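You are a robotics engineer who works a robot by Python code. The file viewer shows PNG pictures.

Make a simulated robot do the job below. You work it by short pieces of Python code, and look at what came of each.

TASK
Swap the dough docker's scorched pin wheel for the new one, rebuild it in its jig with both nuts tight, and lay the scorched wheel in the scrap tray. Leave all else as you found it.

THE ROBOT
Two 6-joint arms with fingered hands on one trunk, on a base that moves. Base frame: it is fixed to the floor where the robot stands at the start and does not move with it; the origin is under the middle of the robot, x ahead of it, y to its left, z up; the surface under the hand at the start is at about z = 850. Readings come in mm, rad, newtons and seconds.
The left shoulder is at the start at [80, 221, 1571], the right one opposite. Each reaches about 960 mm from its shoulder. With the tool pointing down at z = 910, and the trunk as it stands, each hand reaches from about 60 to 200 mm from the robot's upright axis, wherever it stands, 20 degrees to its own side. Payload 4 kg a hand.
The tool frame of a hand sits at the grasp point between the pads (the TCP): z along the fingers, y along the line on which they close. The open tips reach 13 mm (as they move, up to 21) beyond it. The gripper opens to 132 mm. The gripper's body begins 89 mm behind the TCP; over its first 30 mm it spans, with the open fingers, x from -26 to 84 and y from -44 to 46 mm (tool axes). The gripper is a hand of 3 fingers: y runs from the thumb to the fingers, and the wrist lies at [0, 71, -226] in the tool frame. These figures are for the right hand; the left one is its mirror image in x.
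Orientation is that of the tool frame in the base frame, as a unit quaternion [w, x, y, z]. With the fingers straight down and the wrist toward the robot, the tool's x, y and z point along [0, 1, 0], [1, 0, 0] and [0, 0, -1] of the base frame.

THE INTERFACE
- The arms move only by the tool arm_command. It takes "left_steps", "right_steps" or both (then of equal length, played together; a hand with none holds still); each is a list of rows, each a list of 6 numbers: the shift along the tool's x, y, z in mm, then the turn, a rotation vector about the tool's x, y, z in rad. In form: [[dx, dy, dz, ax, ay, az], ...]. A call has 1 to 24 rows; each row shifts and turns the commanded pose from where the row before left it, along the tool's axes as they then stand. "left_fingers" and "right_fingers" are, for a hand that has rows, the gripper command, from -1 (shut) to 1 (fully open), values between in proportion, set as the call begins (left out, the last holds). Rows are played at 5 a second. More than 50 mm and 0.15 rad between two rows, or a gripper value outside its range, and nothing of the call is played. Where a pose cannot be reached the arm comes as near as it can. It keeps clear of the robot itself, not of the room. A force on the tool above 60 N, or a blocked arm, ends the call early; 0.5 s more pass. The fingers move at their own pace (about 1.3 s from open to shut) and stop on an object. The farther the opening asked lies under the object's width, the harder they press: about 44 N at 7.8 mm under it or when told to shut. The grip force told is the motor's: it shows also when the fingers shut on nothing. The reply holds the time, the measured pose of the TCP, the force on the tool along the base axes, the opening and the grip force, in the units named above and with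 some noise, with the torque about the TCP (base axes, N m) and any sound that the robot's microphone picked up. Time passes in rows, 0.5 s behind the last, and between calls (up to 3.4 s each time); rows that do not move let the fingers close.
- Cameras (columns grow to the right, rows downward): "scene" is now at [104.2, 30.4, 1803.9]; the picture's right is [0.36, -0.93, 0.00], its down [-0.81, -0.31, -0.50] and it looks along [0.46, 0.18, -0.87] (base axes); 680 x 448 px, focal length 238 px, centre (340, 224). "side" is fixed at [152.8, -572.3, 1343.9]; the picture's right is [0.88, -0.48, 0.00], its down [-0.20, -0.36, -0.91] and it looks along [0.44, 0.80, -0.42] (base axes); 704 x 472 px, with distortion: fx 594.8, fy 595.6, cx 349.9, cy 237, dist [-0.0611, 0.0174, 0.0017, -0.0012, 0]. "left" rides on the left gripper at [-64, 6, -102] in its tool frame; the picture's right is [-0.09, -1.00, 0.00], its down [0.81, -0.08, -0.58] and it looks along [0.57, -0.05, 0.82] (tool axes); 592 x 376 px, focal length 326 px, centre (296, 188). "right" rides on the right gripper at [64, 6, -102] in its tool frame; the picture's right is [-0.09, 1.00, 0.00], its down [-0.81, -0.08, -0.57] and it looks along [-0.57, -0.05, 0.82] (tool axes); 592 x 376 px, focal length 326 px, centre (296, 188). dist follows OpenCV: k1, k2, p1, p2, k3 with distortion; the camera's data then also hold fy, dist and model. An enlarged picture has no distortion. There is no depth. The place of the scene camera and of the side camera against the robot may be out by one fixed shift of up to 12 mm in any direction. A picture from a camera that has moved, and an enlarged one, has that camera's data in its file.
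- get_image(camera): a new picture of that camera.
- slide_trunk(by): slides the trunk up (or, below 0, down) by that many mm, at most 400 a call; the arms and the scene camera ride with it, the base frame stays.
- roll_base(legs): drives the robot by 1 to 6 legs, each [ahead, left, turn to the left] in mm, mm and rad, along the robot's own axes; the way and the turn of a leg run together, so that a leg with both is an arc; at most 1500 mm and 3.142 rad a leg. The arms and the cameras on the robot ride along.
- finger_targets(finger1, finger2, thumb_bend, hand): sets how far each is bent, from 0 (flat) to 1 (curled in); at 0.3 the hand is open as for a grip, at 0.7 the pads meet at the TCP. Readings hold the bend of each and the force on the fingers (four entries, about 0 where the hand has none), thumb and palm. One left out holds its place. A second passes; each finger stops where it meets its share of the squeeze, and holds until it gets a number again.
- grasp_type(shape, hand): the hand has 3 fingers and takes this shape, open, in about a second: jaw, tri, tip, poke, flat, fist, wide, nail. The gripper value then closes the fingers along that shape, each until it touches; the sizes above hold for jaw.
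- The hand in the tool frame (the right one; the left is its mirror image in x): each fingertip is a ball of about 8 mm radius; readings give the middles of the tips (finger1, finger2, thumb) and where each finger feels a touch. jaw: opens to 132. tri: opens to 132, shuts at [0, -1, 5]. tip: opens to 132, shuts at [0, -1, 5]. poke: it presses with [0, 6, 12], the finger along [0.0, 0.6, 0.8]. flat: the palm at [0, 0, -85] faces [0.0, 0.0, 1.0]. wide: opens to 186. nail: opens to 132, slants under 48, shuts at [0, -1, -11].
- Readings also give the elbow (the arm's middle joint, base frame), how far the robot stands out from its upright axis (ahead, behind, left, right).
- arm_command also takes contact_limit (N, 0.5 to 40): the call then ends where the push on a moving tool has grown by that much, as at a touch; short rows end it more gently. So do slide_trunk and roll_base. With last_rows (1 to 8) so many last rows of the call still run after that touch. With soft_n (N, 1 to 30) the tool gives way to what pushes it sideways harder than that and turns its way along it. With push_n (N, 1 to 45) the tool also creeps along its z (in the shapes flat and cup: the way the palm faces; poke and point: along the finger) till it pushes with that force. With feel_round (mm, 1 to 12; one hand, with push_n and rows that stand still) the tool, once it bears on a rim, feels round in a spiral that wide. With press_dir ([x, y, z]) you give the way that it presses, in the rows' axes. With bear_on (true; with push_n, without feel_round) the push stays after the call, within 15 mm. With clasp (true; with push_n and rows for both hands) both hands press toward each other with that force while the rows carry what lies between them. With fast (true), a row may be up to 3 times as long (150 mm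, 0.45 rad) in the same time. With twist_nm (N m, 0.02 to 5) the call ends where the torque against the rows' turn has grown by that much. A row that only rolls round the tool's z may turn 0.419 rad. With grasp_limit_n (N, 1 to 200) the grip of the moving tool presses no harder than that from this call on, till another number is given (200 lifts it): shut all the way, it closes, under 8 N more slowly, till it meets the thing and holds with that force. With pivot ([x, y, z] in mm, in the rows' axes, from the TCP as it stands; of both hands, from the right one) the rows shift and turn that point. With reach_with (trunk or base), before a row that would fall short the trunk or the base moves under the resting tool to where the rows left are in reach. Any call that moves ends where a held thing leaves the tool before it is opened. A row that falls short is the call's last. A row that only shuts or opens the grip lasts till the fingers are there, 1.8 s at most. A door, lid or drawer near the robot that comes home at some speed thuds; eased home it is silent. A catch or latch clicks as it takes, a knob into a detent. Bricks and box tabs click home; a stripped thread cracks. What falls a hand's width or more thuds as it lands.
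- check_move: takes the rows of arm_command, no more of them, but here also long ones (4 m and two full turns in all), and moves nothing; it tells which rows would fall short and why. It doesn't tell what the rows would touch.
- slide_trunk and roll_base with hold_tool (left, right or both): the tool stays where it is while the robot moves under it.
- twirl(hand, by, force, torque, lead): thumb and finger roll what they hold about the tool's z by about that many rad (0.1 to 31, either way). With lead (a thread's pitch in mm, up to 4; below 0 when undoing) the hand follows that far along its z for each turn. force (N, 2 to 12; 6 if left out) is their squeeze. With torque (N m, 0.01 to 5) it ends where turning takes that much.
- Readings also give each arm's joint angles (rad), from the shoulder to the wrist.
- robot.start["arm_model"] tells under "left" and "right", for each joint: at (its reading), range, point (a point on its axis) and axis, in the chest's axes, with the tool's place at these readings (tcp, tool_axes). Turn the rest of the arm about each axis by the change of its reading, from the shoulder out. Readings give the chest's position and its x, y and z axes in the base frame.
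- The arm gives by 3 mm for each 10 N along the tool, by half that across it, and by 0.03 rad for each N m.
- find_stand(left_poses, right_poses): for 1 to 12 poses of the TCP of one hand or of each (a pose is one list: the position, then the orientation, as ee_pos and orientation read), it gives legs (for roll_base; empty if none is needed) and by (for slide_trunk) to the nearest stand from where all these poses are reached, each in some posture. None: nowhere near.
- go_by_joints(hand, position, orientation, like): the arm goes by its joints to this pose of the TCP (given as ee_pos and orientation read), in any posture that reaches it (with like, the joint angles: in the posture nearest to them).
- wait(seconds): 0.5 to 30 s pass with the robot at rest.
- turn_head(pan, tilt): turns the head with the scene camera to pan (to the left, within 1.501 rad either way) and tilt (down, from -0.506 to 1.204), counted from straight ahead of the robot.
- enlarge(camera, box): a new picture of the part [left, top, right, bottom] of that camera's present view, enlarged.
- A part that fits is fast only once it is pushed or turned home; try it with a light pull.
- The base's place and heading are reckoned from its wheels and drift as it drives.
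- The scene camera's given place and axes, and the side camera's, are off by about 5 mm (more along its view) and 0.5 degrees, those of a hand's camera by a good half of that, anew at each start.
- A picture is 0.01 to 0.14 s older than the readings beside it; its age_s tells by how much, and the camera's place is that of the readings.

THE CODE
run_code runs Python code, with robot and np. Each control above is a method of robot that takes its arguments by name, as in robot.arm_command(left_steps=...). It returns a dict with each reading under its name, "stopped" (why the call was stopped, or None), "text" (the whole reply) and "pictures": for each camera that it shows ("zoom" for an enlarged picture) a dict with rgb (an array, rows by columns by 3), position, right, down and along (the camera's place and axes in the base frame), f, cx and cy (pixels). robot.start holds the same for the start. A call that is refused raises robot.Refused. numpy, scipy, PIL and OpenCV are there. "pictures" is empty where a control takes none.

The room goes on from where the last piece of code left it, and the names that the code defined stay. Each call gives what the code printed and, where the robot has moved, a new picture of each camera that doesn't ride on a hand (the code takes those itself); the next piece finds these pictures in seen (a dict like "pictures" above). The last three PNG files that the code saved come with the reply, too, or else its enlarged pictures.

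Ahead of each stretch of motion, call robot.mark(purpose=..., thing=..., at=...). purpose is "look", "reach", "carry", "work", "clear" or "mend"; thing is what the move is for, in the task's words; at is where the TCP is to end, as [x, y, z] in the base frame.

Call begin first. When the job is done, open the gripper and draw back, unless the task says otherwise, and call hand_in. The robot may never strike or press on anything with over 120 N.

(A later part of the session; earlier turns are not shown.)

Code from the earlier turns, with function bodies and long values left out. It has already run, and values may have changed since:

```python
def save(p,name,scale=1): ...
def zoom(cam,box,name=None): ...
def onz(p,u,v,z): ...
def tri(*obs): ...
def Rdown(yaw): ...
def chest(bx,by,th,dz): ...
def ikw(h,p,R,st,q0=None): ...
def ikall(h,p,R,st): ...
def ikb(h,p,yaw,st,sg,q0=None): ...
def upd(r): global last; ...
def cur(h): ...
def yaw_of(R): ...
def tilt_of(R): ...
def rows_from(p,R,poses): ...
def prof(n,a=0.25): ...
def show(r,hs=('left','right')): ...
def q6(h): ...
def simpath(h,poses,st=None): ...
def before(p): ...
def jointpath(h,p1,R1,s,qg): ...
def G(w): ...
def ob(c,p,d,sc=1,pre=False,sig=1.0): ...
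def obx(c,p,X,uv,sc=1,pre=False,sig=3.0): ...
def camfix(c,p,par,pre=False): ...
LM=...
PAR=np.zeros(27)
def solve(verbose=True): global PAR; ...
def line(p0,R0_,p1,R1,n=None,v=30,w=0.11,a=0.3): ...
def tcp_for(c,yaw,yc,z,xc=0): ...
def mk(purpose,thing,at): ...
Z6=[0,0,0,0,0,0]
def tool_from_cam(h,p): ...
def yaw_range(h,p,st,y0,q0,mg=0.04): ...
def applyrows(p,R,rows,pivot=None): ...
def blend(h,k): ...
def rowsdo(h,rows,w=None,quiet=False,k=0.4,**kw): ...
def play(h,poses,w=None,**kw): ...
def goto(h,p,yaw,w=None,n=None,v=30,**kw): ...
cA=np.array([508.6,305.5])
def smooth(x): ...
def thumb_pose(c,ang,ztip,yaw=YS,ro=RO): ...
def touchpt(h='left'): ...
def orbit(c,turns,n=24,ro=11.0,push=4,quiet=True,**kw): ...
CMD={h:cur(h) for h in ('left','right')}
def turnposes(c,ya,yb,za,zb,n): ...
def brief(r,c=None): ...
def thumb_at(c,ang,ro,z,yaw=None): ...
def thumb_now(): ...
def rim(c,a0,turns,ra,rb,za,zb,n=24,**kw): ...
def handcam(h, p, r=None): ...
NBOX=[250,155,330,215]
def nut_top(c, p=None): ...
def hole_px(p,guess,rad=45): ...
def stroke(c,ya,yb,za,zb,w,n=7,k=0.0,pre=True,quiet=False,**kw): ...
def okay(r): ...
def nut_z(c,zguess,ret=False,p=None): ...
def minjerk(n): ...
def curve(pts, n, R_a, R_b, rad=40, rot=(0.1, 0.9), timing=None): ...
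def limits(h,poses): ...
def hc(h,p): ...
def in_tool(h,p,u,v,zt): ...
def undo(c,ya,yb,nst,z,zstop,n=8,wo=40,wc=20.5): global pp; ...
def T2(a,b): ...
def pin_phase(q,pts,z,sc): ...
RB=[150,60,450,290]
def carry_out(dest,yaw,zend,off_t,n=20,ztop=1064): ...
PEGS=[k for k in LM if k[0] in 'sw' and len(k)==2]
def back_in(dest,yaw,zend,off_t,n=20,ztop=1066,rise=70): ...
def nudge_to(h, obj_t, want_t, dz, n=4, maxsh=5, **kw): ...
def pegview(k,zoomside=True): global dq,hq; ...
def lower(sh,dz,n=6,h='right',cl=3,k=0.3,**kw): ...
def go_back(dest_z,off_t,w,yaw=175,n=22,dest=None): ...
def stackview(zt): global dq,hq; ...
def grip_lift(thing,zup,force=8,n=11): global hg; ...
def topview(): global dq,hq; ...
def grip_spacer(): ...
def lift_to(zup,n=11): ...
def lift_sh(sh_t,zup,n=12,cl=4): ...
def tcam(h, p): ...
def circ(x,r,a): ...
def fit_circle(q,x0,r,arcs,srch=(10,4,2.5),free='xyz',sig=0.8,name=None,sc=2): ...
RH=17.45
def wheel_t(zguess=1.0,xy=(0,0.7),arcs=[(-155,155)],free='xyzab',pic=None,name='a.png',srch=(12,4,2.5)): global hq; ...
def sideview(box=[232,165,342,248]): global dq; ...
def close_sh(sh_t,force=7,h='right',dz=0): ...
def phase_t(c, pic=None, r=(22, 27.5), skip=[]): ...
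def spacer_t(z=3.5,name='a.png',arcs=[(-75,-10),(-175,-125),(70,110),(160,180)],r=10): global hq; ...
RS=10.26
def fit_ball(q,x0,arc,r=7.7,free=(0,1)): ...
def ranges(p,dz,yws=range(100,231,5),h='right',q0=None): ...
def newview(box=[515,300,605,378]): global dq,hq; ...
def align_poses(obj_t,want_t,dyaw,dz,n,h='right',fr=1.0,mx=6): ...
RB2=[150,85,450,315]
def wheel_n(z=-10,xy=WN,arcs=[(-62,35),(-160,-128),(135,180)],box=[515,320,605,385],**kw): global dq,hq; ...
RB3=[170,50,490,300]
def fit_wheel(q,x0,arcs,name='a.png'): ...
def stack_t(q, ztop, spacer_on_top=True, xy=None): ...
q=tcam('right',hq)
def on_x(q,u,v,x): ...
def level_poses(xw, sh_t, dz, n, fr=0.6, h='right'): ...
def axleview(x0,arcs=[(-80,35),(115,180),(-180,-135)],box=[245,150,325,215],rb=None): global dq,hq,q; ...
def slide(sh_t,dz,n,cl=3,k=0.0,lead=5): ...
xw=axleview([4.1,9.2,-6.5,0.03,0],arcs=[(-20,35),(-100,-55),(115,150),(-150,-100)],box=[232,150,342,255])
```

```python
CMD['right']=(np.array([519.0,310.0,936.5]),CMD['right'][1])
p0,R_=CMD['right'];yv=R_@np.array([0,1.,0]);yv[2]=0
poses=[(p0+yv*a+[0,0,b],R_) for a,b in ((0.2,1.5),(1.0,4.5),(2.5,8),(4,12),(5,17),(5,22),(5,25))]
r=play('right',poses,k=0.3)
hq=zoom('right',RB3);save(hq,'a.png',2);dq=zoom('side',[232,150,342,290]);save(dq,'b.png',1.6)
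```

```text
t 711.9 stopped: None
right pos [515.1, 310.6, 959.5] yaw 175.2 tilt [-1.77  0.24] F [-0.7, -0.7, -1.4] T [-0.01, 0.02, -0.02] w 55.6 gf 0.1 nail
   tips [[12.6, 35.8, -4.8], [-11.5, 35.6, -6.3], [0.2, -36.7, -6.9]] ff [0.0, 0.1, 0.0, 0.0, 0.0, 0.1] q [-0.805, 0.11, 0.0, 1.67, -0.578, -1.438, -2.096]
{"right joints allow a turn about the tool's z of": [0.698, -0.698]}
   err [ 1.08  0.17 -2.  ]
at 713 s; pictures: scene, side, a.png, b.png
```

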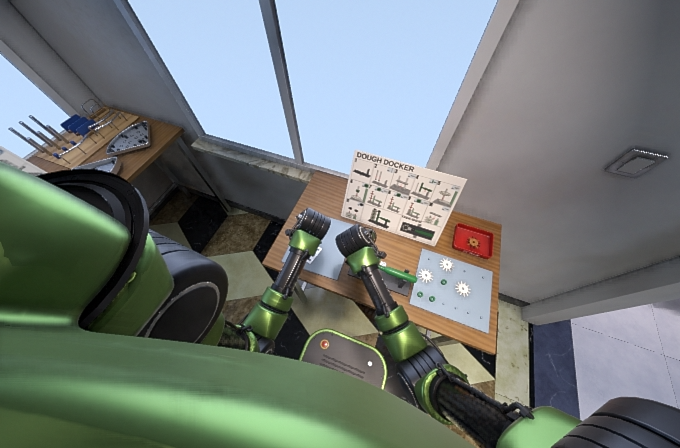

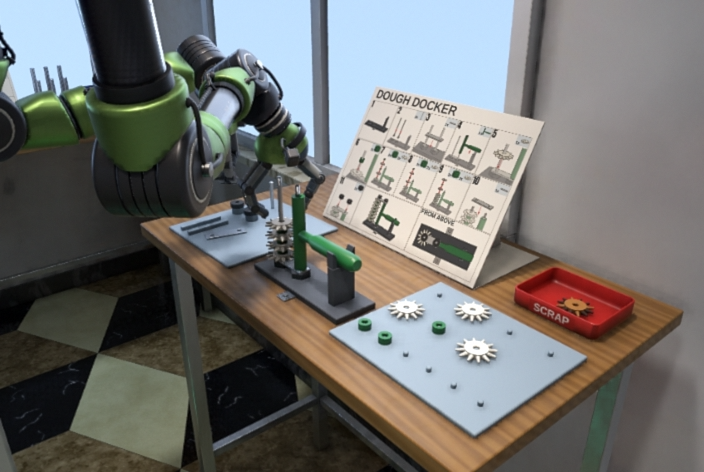

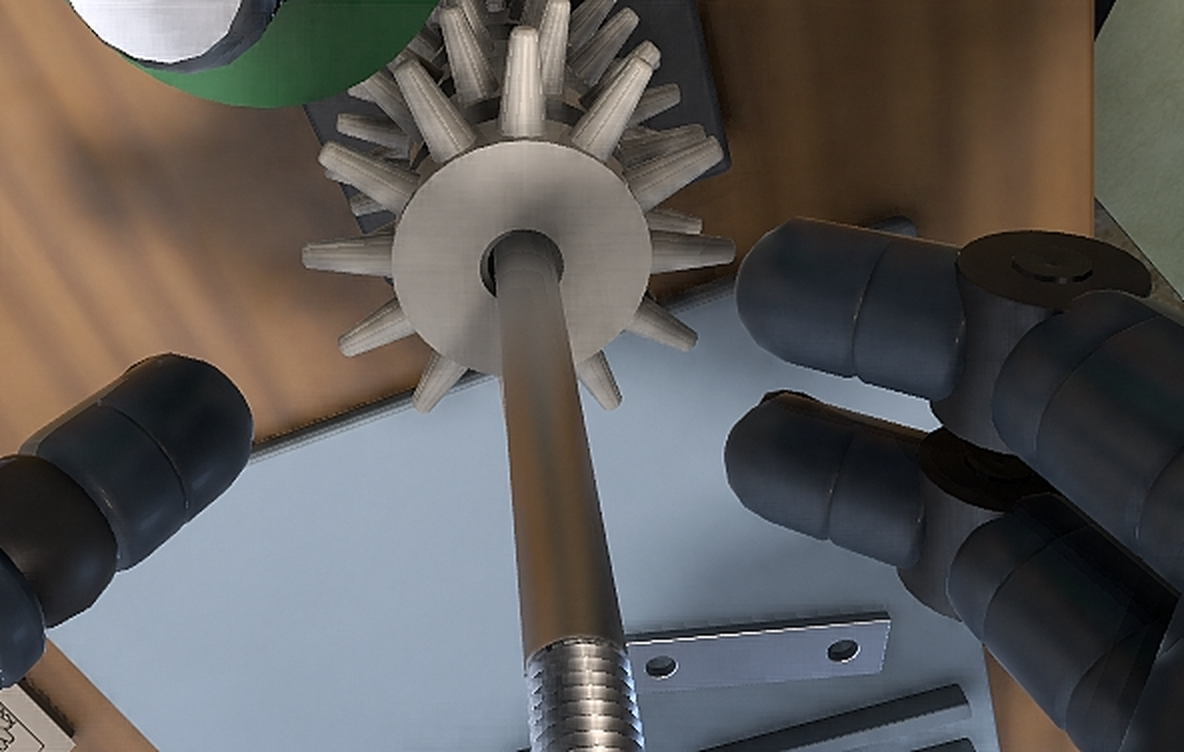

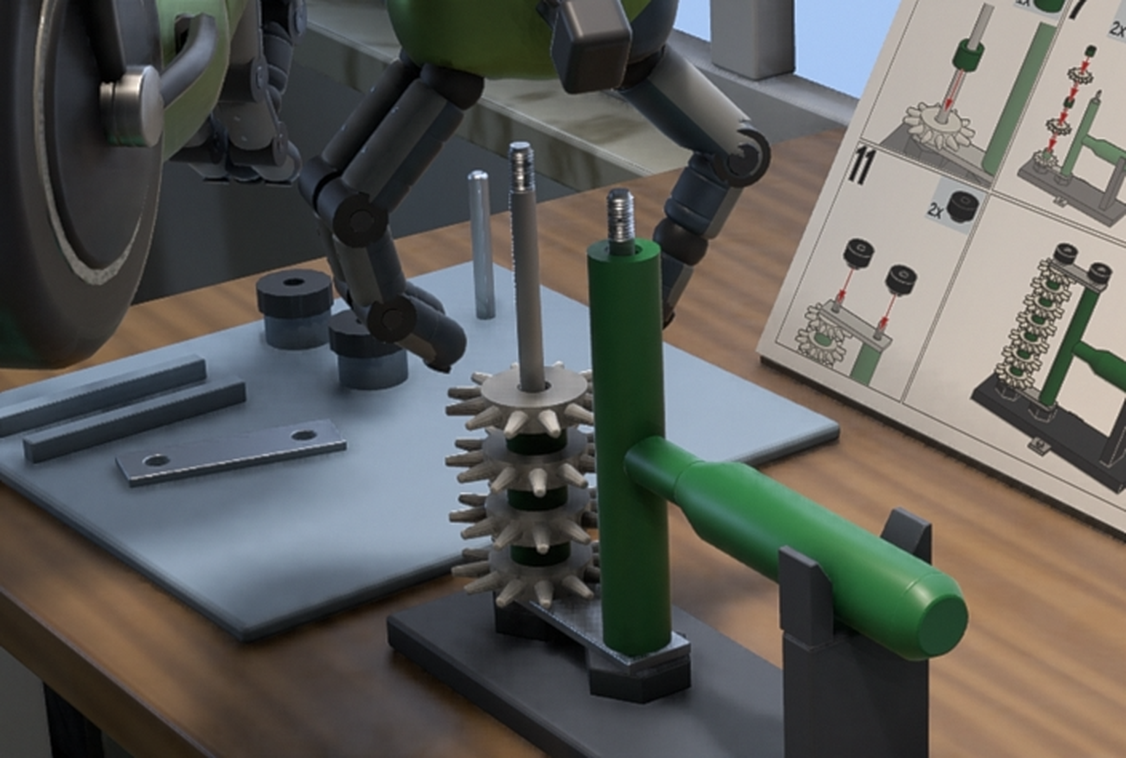

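```python
pm=zoom('side',[325,275,595,440]);save(pm,'a.png',1.7)
ps=zoom('scene',[405,240,505,335]);save(ps,'b.png',1.7)
print(pm['rgb'].shape)
```

```text
(474, 704, 3)
at 715 s; pictures: a.png, b.png
```

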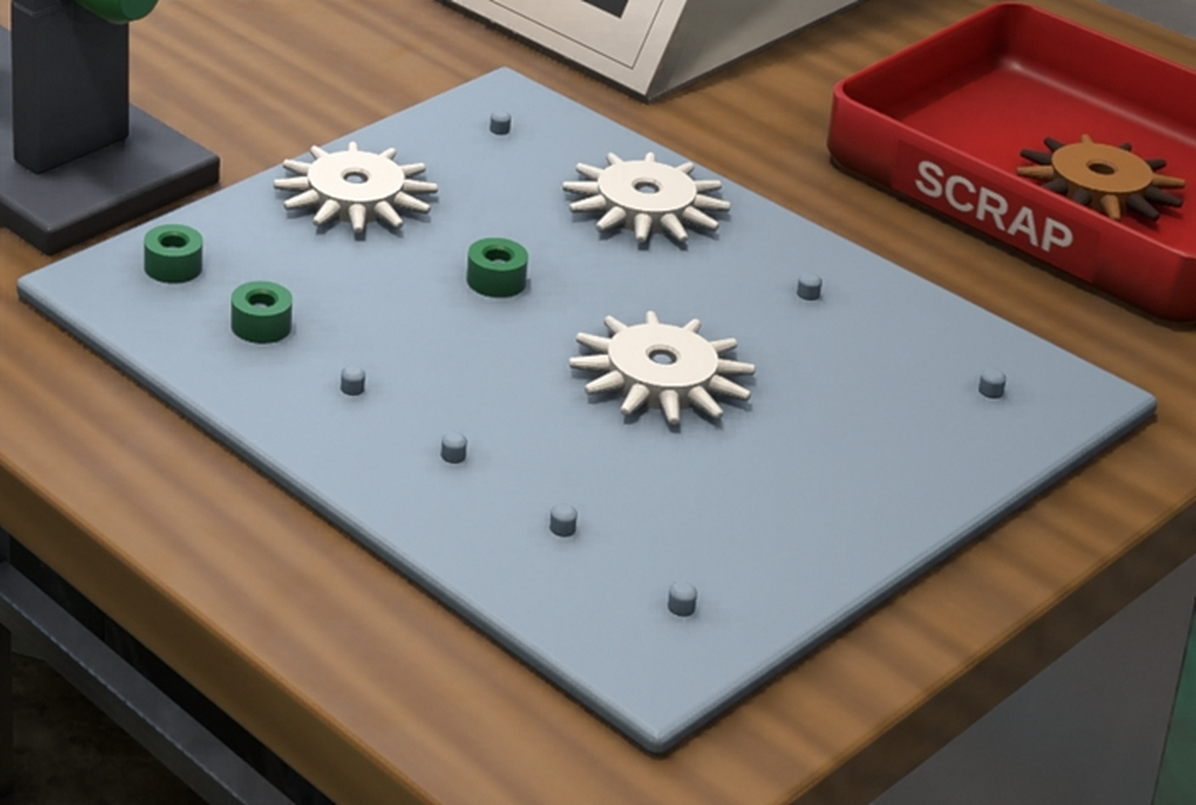

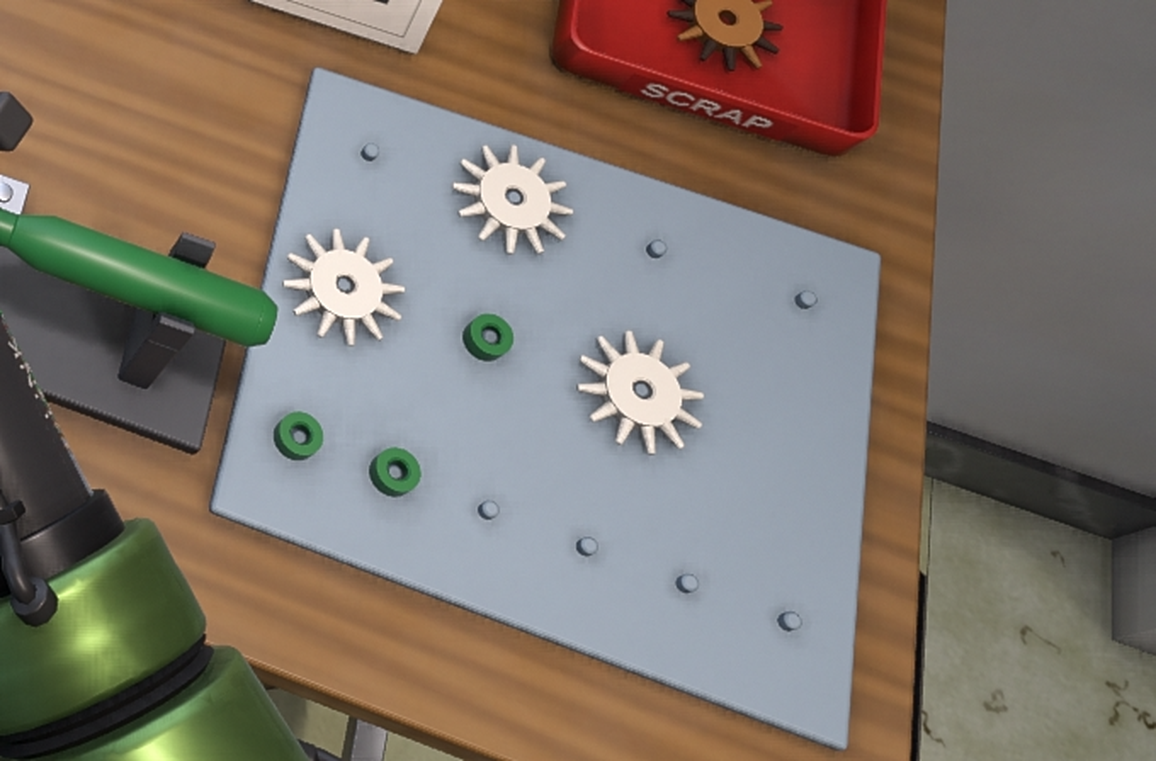

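```python
LM0={k:v.copy() for k,v in LM.items()}
qs=camfix('side',pm,PAR);qc=camfix('scene',ps,PAR)
obs={'s3':((352,373),(489,508)),'s4':((454,440),(588,545)),'s5':((563,512),(688,582)),'s6':((682,591),(791,620)),'w4':((500,118),(371,151)),'w6':((810,281),(658,247)),'new':((992,378),(808,298))}
A0=[];A1=[]
for k,(a,b) in obs.items():
    X=onz(qs,a[0]/1.7,a[1]/1.7,865.0);print(k,X,X[:2]-LM0[k][:2],tri((qs,a[0]/1.7,a[1]/1.7),(qc,b[0]/1.7,b[1]/1.7)));A0.append(LM0[k][:2]);A1.append(X[:2])
def rigid(A0,A1):
    A0=np.array(A0);A1=np.array(A1);a=A0-A0.mean(0);b=A1-A1.mean(0);th=np.arctan2((a[:,0]*b[:,1]-a[:,1]*b[:,0]).sum(),(a*b).sum())
    Rm=np.array([[np.cos(th),-np.sin(th)],[np.sin(th),np.cos(th)]]);return Rm,A1.mean(0)-Rm@A0.mean(0),np.degrees(th)
Rm,tm,th=rigid(A0,A1);print('turn',th)
for k in PEGS+['new']: LM[k]=np.r_[Rm@LM0[k][:2]+tm,LM0[k][2]]
print({k:np.round(LM[k][:2],1) for k in PEGS+['new']})
print('S4 seen',onz(qs,262/1.7,297/1.7,870),'S5',onz(qs,173/1.7,238/1.7,870),'S6',onz(qs,498/1.7,253/1.7,870))
```

```text
s3 [547.59 -28.24 865.  ] [-9.5   6.14] (array([547.79, -28.31, 865.11]), [0.24, 0.24])
s4 [555.38 -71.7  865.  ] [-9.47  6.05] (array([555.23, -72.02, 865.33]), [0.1, 0.1])
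s5 [ 562.96 -114.76  865.  ] [-9.71  6.42] (array([ 562.64, -115.24,  865.52]), [0.1, 0.1])
s6 [ 570.47 -158.18  865.  ] [-9.81  6.72] (array([ 570.04, -158.84,  865.78]), [0.2, 0.2])
w4 [684.55  77.68 865.  ] [-10.91   3.14] (array([686.36,  79.34, 863.9 ]), [0.44, 0.44])
w6 [709.35 -59.33 865.  ] [-10.63   4.18] (array([710.62, -58.73, 864.58]), [0.57, 0.57])
new [ 721.16 -127.97  865.  ] [-11.81   4.61] (array([ 722.11, -127.93,  865.12]), [0.77, 0.77])
turn -0.38774190054732316
{'s1': array([531.9,  58.3]), 's2': array([539.5,  14.7]), 's3': array([547.1, -28.6]), 's4': array([554.6, -72. ]), 's5': array([ 562.1, -115.4]), 's6': array([ 569.4, -159.2]), 'w1': array([612.2,  67.2]), 'w2': array([624.1,  -2.3]), 'w3': array([635.7, -71.7]), 'w4': array([686.2,  79.4]), 'w5': array([698.4,  10.2]), 'w6': array([709.8, -58.8]), 'new': array([ 722.3, -127.9])}
S4 seen [541.29  15.06 870.  ] S5 [533.78  59.58 870.  ] S6 [624.13  -1.31 870.  ]
at 715 s; pictures: none, as the robot has not moved
```

```python
def to_mat(dest,yaw,zend,off_t,w,n=23,ztop=1060):
    p0,R_=CMD['right'];pe=tcp_for(dest,yaw,off_t[1],zend,xc=off_t[0])
    mid=np.r_[p0[:2]+(pe[:2]-p0[:2])*(135/np.linalg.norm(pe[:2]-p0[:2])),ztop]
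    poses=curve([p0,np.r_[p0[:2],ztop+4],mid,np.r_[pe[:2],zend+85],pe],n,R_,Rdown(yaw),rad=[(min(20,ztop-p0[2]),40),(50,80),(90,60)],rot=(0.27,0.9));poses+=[poses[-1]]
    lim=limits('right',poses);print(lim);assert lim[0]<50 and lim[2]>0.05 and lim[3]<0.005
    return play('right',poses,w=w,k=0.4)
def spacer_at(ztop_w,g_w,arcs=[(-75,-10),(-180,-125),(70,110),(165,180)],free='xyz'):
    global hq,q
    hq=zoom('right',RB);q=tcam('right',hq);p,R_=cur('right');g=R_.T@(np.r_[g_w[:2],ztop_w]-p)+[-1,-0.5,-1]
    x,e=fit_circle(q,g,RS,arcs,free='xy',srch=(14,6,3));x,e=fit_circle(q,x,RS,arcs,free=free,srch=(3,2),name='a.png');print('spacer top',x[:3],'res %.2f'%e,'guess',g);return x[:3]
cS4=np.array([540.3,14.9])
mk('reach','third spacer',tcp_for(cS4,160,2.2,873.5))
r=upd(robot.grasp_type(shape='jaw',hand='right'))
r=to_mat(cS4,160,888,(0,2.2),44)
cS=spacer_at(870,cS4,arcs=[(-180,180)])
dq=zoom('side',[345,300,425,365]);save(dq,'b.png',1.5)
```

```text
(np.float64(35.3), np.float64(0.031), np.float64(0.34), np.float64(0.0001))
t 721.2 stopped: None
right pos [545.7, 13.1, 888.0] yaw 160.2 tilt [0.09 0.07] F [-0.1, -0.6, -0.4] T [0.02, -0.02, 0.04] w 45.0 gf 0.1 jaw
   tips [[12.6, 30.6, 6.7], [-11.4, 29.6, 5.5], [0.2, -30.7, 3.9]] ff [0.0, 0.0, 0.0, 0.0, 0.1, 0.1] q [-0.094, -0.295, 0.0, 1.861, -0.454, -1.012, -2.391]
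{"right joints allow a turn about the tool's z of": [1.571, -0.349]}
   err [ 3.33 -1.05  0.  ]
spacer top [-1.44  3.58 25.7 ] res 0.29 guess [-0.84  5.21 16.99]
at 722 s; pictures: scene, side, a.png, b.png
```

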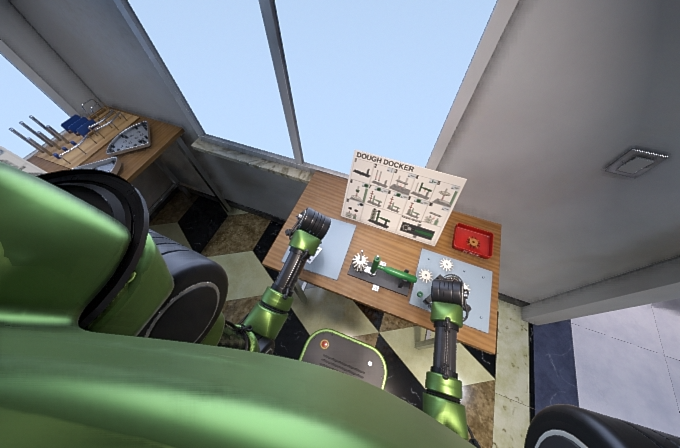

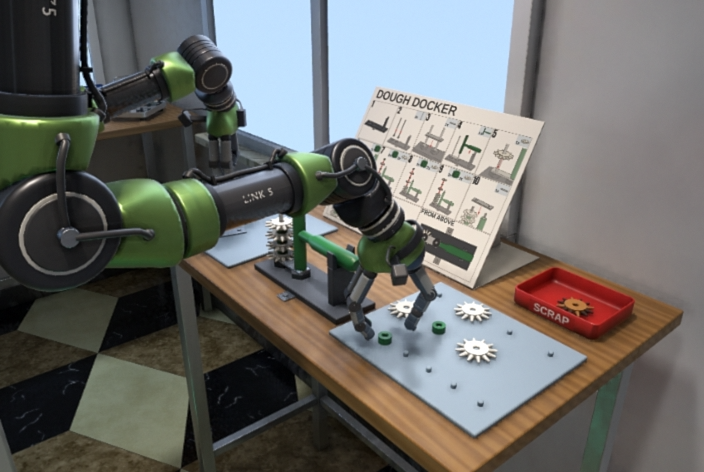

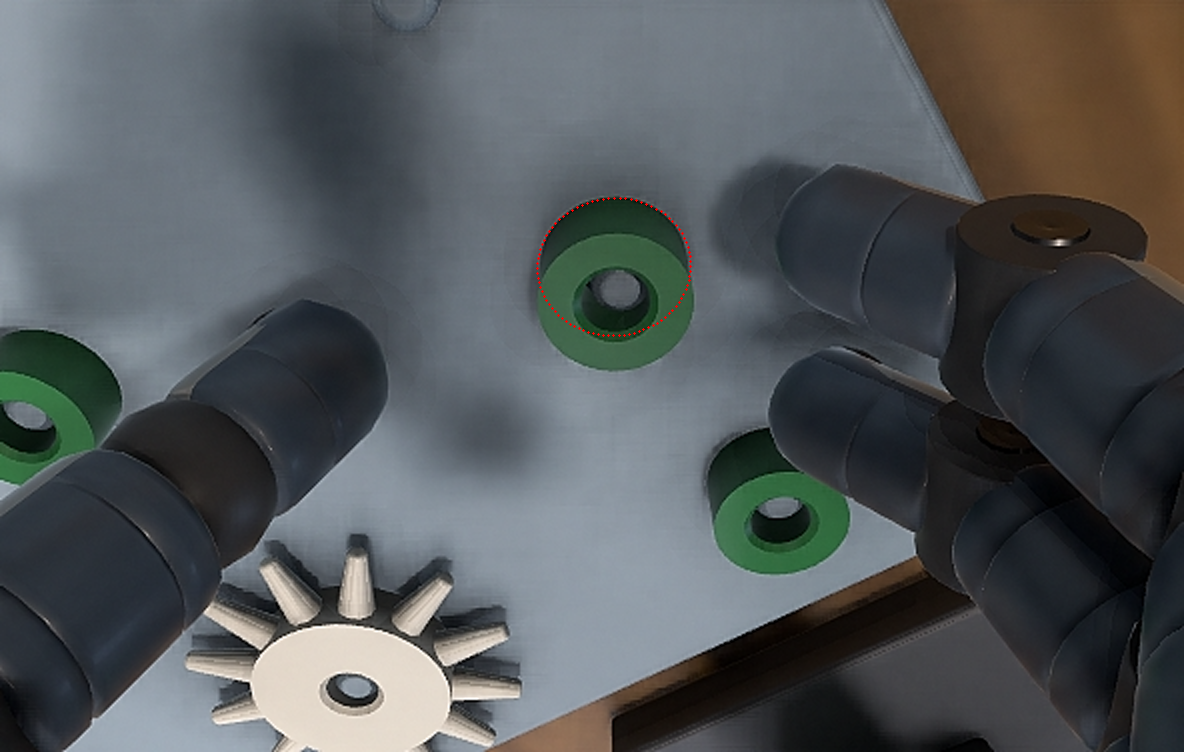

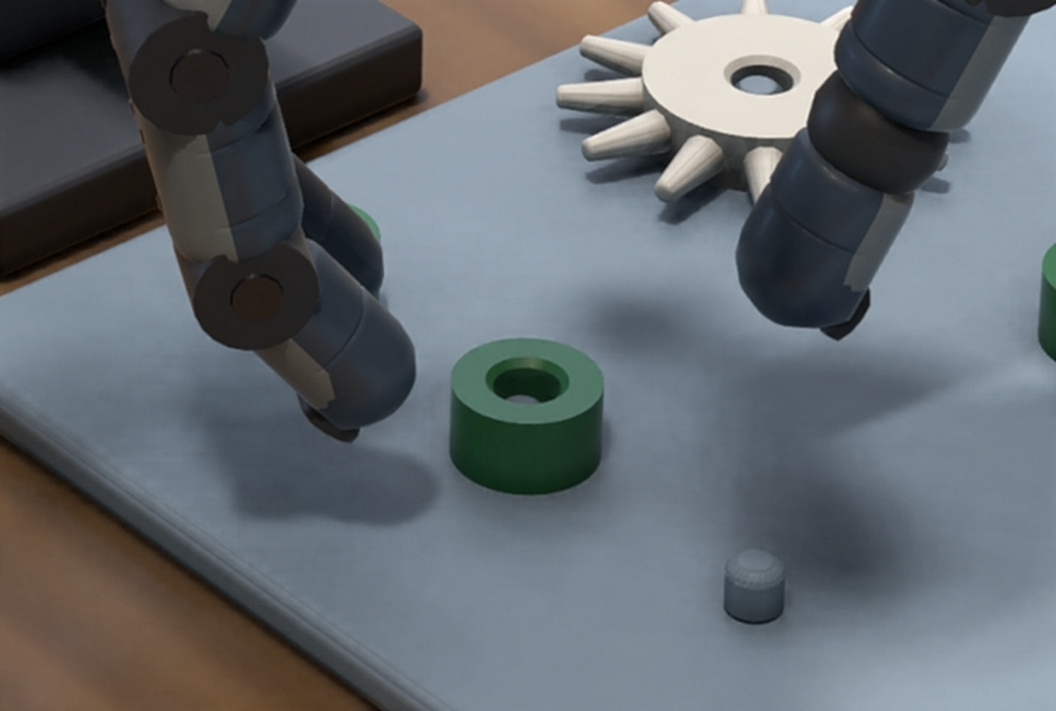

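```python
x,e=fit_circle(q,in_tool('right',hq,616/2,303/2,17),RS,[(-180,180)],free='xyz',srch=(4,2.5,2));print(x,e)
xw6=fit_wheel(q,list(in_tool('right',hq,352/2,693/2,21))+[0,0],[(-100,120)],name=None)
cS=x[:3]
assert abs(cS[2]-17.3)<2 and e<0.3
WS=np.array([-1.5,1.6])
r=play('right',align_poses(cS,WS,0,-(cS[2]-3.0),4,fr=0.6),w=28,k=0.2,contact_limit=4)
grip_spacer()
cS=spacer_at(870,cS4,free='xy')
```

```text
[-3.81  3.48 20.36  0.    0.  ] 0.08082729369212066
hub top [-78.18 -47.58  21.72] tilt [ 0.02 -0.34] res 0.09
Traceback (most recent call last):
  File "code156", line 5, in <module>
    assert abs(cS[2]-17.3)<2 and e<0.3
           ^^^^^^^^^^^^^^^^^^^^^^^^^^^
AssertionError
at 722 s; pictures: none, as the robot has not moved
```

```python
RS=10.05
x,e=fit_circle(q,in_tool('right',hq,616/2,303/2,17.7),RS,[(-180,180)],free='xyz',srch=(4,2.5,2));print(x,e)
cS=x[:3]
assert abs(cS[2]-17.7)<1 and e<0.3
WS=np.array([-1.0,1.7])
r=play('right',align_poses(cS,WS,0,-(cS[2]-2.9),4,fr=0.6),w=28,k=0.2,contact_limit=4)
grip_spacer()
def spacer_in(name='a.png',bolt=False):
    global hq,q
    hq=zoom('right',RB);q=tcam('right',hq)
    arcs=[(-72,-15),(-150,-128),(75,108)]+([] if bolt else [(-180,-150),(168,180)])
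    x,e=fit_circle(q,[-1,1.7,2.7],RS,arcs,free='xy',srch=(6,3,2),name=name)
    x2,e2=fit_circle(q,x,RS,arcs,free='xyz',srch=(2,));print('spacer in hand',x[:3],x2[:3],'res %.2f %.2f'%(e,e2));return x[:3]
cS=spacer_in()
dq=zoom('side',[345,300,425,365]);save(dq,'b.png',1.5)
```

```text
[-2.4   3.5  17.84  0.    0.  ] 0.08100996141263747
shift [-1.22  1.93  0.  ] turn 0 dz -14.944394230097325
t 725.5 stopped: None
right pos [542.6, 14.4, 874.3] yaw 160.2 tilt [0.09 0.07] F [-0.4, -0.2, 0.0] T [0.01, 0.0, 0.0] w 27.8 gf 0.1 jaw
   tips [[12.0, 22.5, 5.4], [-12.2, 21.8, 4.6], [0.5, -23.0, 3.9]] ff [0.1, 0.0, 0.0, 0.0, 0.0, 0.1] q [-0.106, -0.291, 0.0, 1.817, -0.473, -0.981, -2.354]
{"right joints allow a turn about the tool's z of": [1.571, -0.349]}
   err [ 0.12 -1.26  1.24]
t 727.2 stopped: None
right pos [542.5, 14.2, 874.0] yaw 160.2 tilt [0.09 0.07] F [-0.5, 1.0, -0.2] T [0.01, 0.02, 0.01] w 7.8 gf 7.2 jaw
   tips [[12.1, 12.4, 6.4], [-11.9, 11.8, 5.9], [-0.4, -12.9, 3.7]] ff [4.2, 3.7, 0.0, 0.1, 7.5, 0.0] q [-0.106, -0.291, 0.0, 1.815, -0.473, -0.979, -2.354]
{'left_mean force': [0.03, 0.1, 0.14], 'right_mean force': [-0.07, 0.0, 0.09], 'right_touch': [[6.5, 7.4, 4.9], [-6.7, 7.8, 4.2], [-0.3, -6.4, 3.5]], "right joints allow a turn about the tool's z of": [1.571, -0.349]}
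   err [-0.01 -1.21  0.7 ]
spacer in hand [-0.95  1.65  2.7 ] [-1.26  1.61  3.22] res 0.16 0.13
at 728 s; pictures: scene, side, a.png, b.png
```

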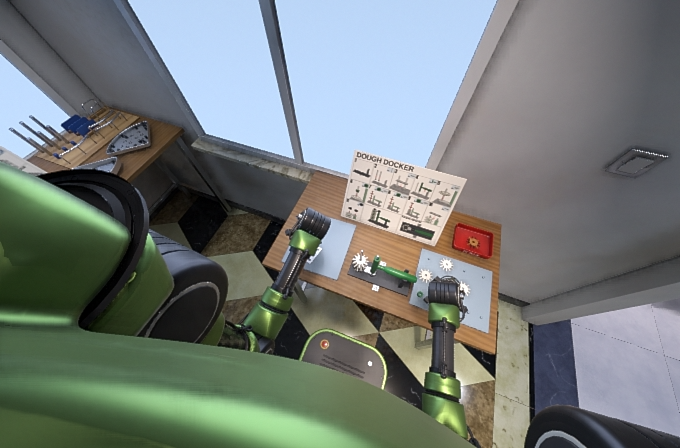

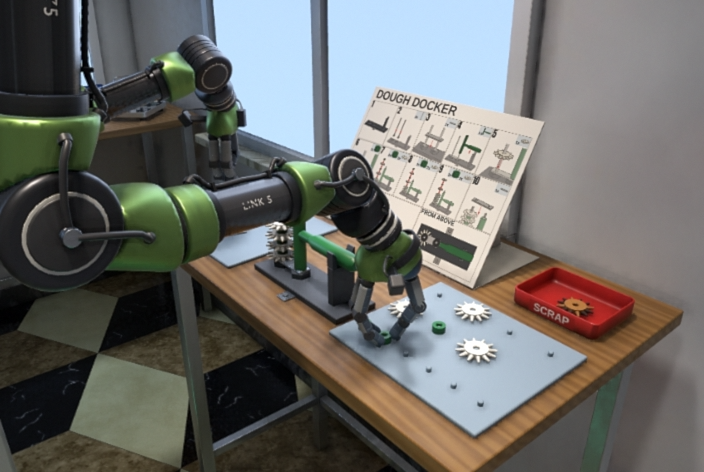

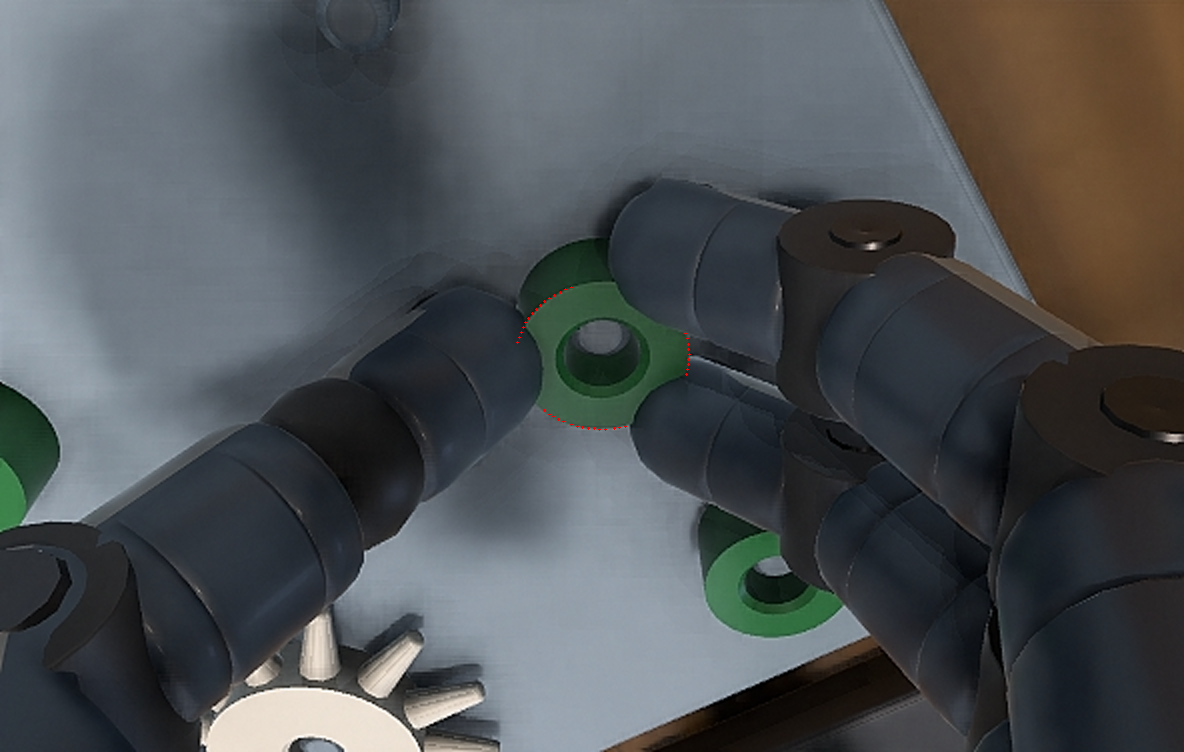

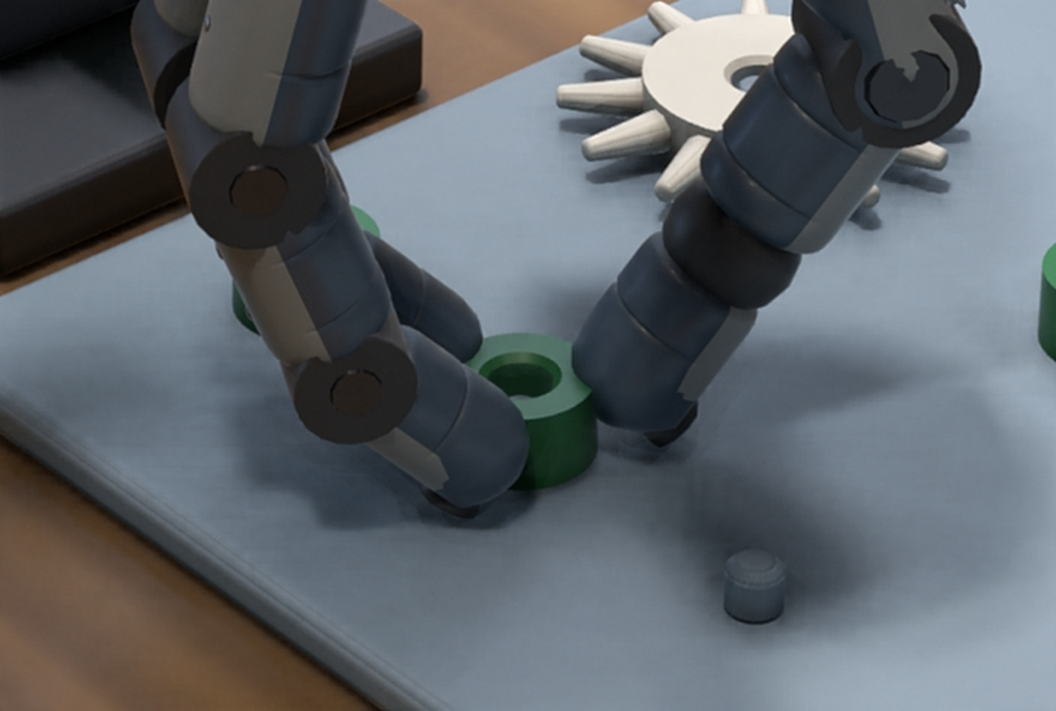

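```python
def to_axle(yaw,zend,off_t,n=23):
    poses=back_in(cA,yaw,zend,off_t,n=n,rise=60);poses+=[poses[-1]]
    lim=limits('right',poses);print(lim);assert lim[0]<50 and lim[2]>0.05 and lim[3]<0.005
    return play('right',poses,k=0.4)
mk('carry','third spacer',tcp_for(cA,168,2.2,959))
r=to_axle(168,1048,(0,2.2),n=22)
cS=spacer_in(name=None);save(hq,'a.png',2)
st=fit_wheel(q,list(cur('right')[1].T@(np.r_[cA+[0.5,0.8],944.5]-cur('right')[0]))+[0,0],[(-140,-60),(60,140)],name=None)
dq=zoom('side',[255,150,305,195]);save(dq,'b.png',1.5)
```

```text
(np.float64(31.1), np.float64(0.015), np.float64(0.27), np.float64(0.0001))
t 732.8 stopped: None
right pos [511.7, 305.8, 1046.1] yaw 167.8 tilt [ 0.04 -0.41] F [-0.9, -0.5, -0.4] T [0.02, -0.02, 0.0] w 7.7 gf 6.8 jaw
   tips [[12.1, 12.4, 6.4], [-11.9, 11.8, 5.9], [-0.4, -12.9, 3.7]] ff [4.2, 4.2, 0.0, 0.0, 7.6, 0.0] q [-0.834, 0.155, 0.0, 1.862, -0.66, -1.709, -2.117]
{'right_touch': [[7.6, 7.6, 5.2], [-7.1, 8.7, 4.9], [0.1, -7.2, 4.0]], "right joints allow a turn about the tool's z of": [0.524, -0.873]}
   err [ 0.95  0.76 -1.9 ]
spacer in hand [-0.93  1.36  2.7 ] [-1.3   1.36  3.22] res 0.14 0.11
hub top [ -1.34  -0.63 104.56] tilt [-0.46  0.58] res 0.06
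at 734 s; pictures: scene, side, a.png, b.png
```

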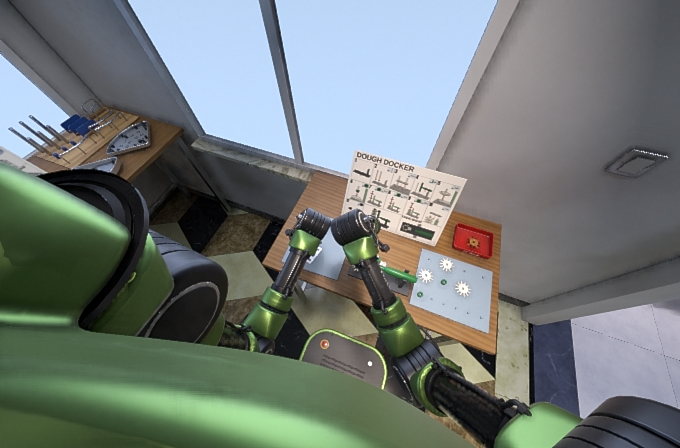

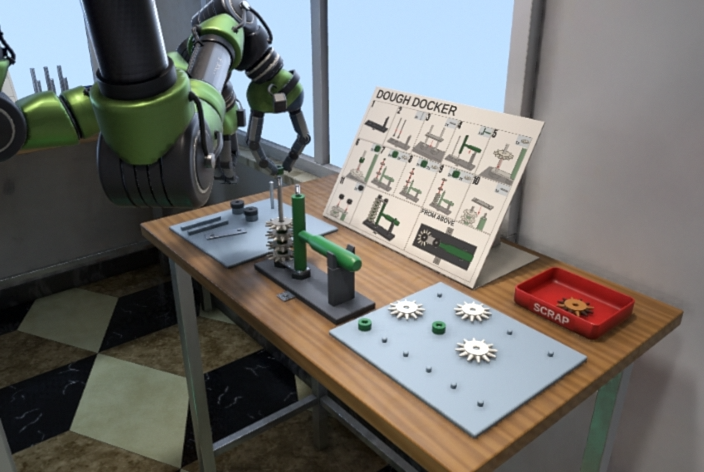

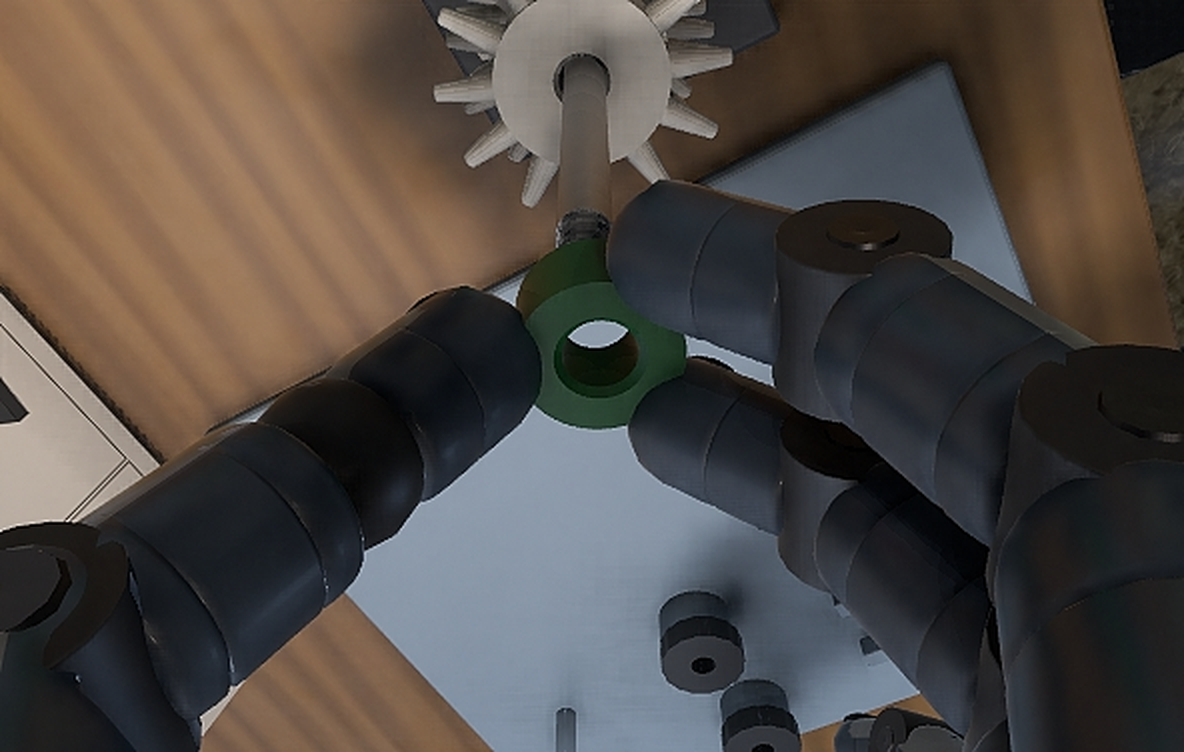

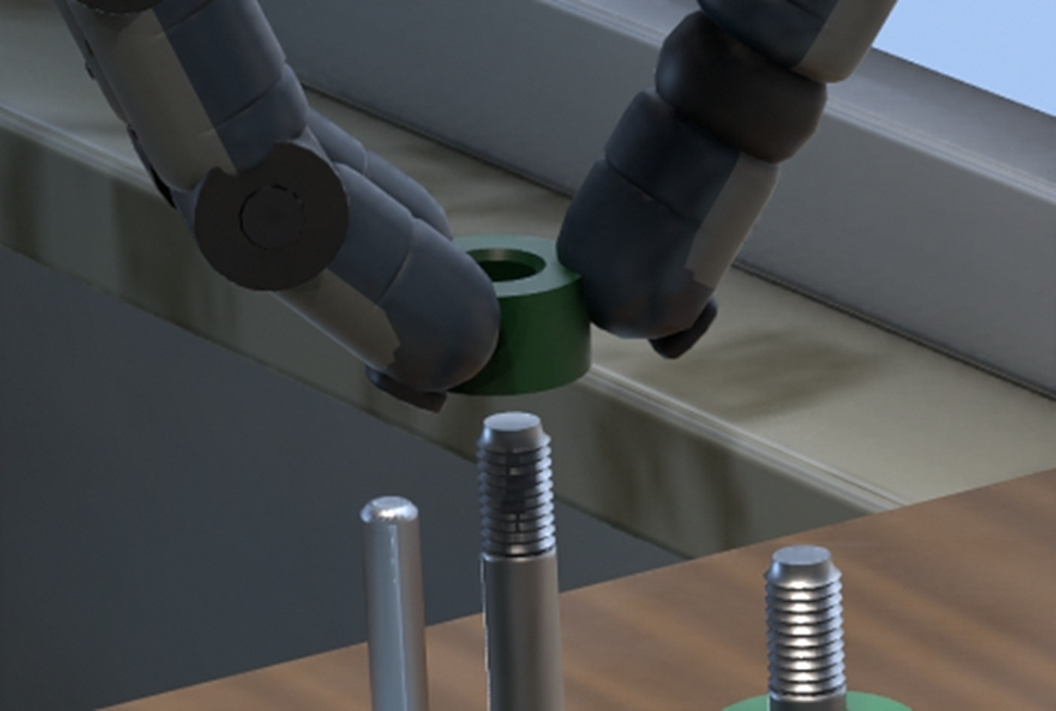

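```python
import inspect
print(RB,RB2,RB3,NBOX)
x=spacer_in(bolt=True); sideview([245,140,335,215])
```

```text
[150, 60, 450, 290] [150, 85, 450, 315] [170, 50, 490, 300] [250, 155, 330, 215]
spacer in hand [-0.74  0.58  2.7 ] [-0.45  0.61  2.17] res 0.16 0.13
at 736 s; pictures: a.png, b.png
```

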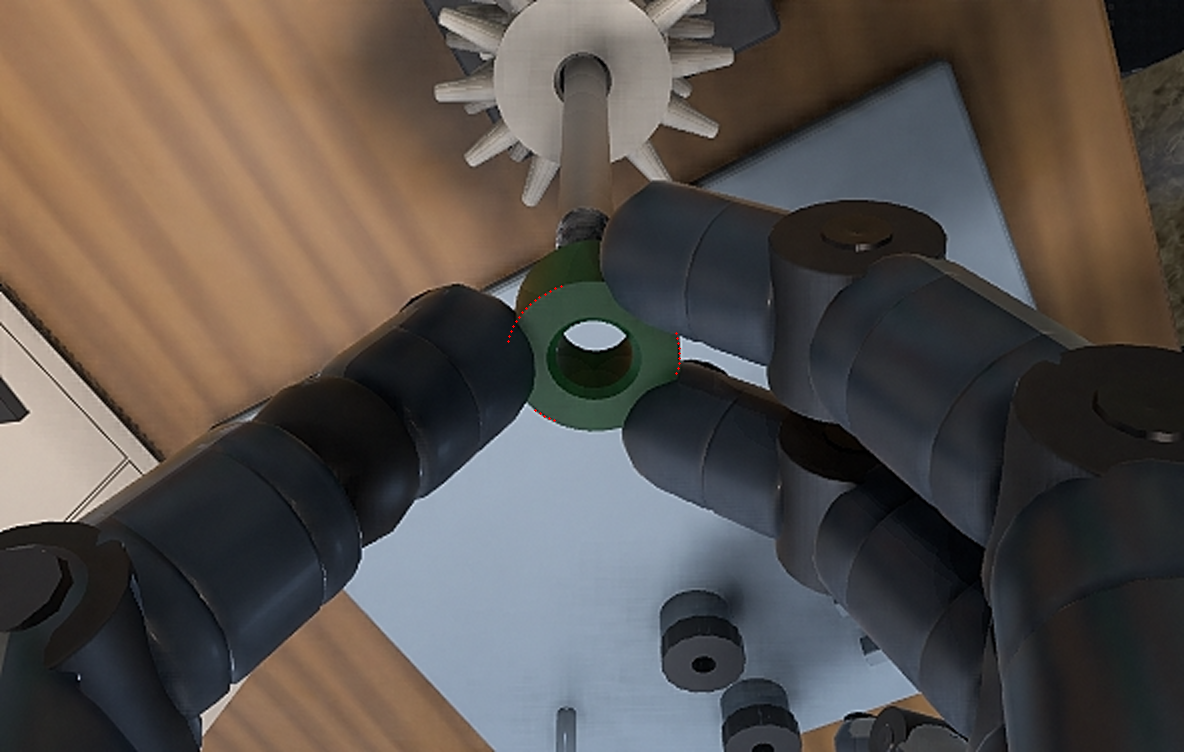

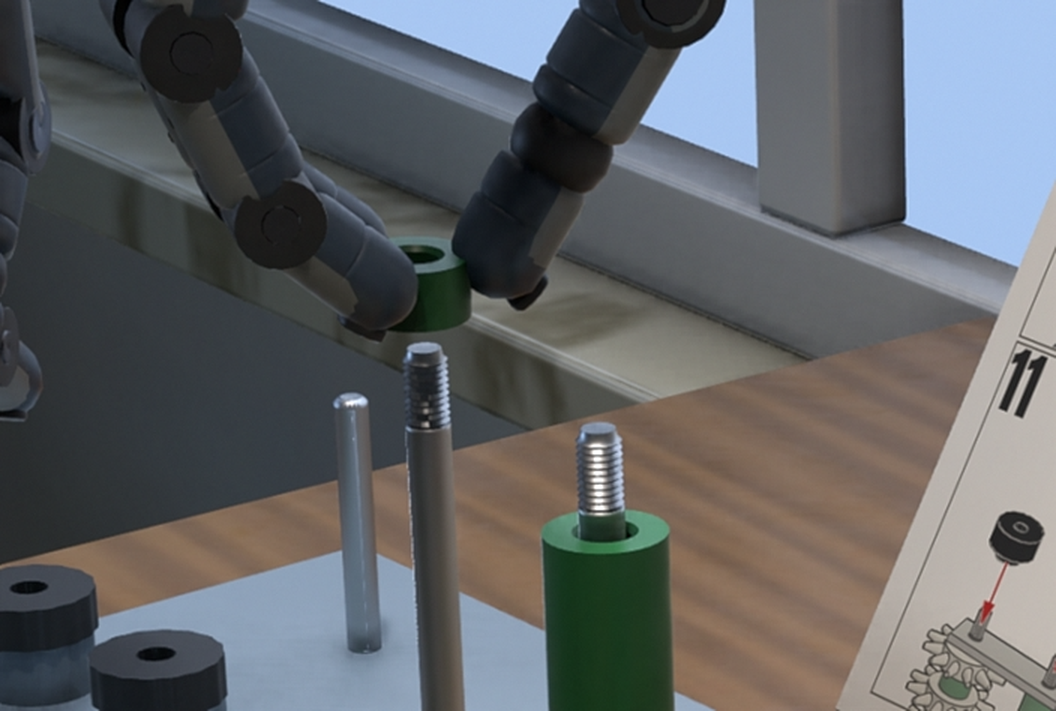

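```python
p,R_=cur('right')
x2,e=fit_circle(q,[-1.3,-0.6,104],RH,[(-115,115)],free='xyz',srch=(8,4,2));print(x2,e)
print('bolt y at thread', in_tool('right',hq,580/2,228/2,28), 'spacer', in_tool('right',hq,594/2,356/2,2.7))
print(CMD['right'][0],p)
mk('carry','third spacer',[511.9,306.2,958.5])
r=slide((-0.7,-1.2),-30,8)
x=spacer_in(bolt=True); sideview([245,150,335,225])
```

```text
[ -1.26  -0.45 104.82   0.     0.  ] 0.10275548796868884
bolt y at thread [ 3.95 -0.56 28.  ] spacer [-0.44  0.69  2.7 ]
[ 511.13  305.35 1047.24] [ 511.7  305.8 1046.1]
t 737.8 stopped: stopped in row 5 (right hand): the force on the tool changed by as much as was asked; the commanded pose now lies on the row's line, as far along as the tool got
right pos [512.2, 306.8, 1038.8] yaw 167.8 tilt [ 0.04 -0.41] F [0.4, 0.0, 0.7] T [-0.02, -0.02, -0.02] w 6.8 gf 7.4 jaw
   tips [[12.3, 11.4, 4.7], [-11.9, 11.8, 5.9], [-0.4, -12.9, 3.7]] ff [5.3, 4.8, 0.1, 0.1, 7.4, 0.0] q [-0.833, 0.154, 0.0, 1.843, -0.658, -1.689, -2.105]
{'right_touch': [[7.0, 7.5, 5.9], [-7.2, 9.2, 5.5], [-0.5, -7.3, 4.9]], "right joints allow a turn about the tool's z of": [0.524, -0.873], 'stopped in row 5 (right hand)': "the force on the tool changed by as much as was asked; the commanded pose now lies on the row's line, as far along as the tool got"}
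   err [-0.25  1.02 21.56]
spacer in hand [-2.67  1.43  2.7 ] [-3.73  1.53  4.87] res 0.42 0.15
at 739 s; pictures: scene, side, a.png, b.png
```

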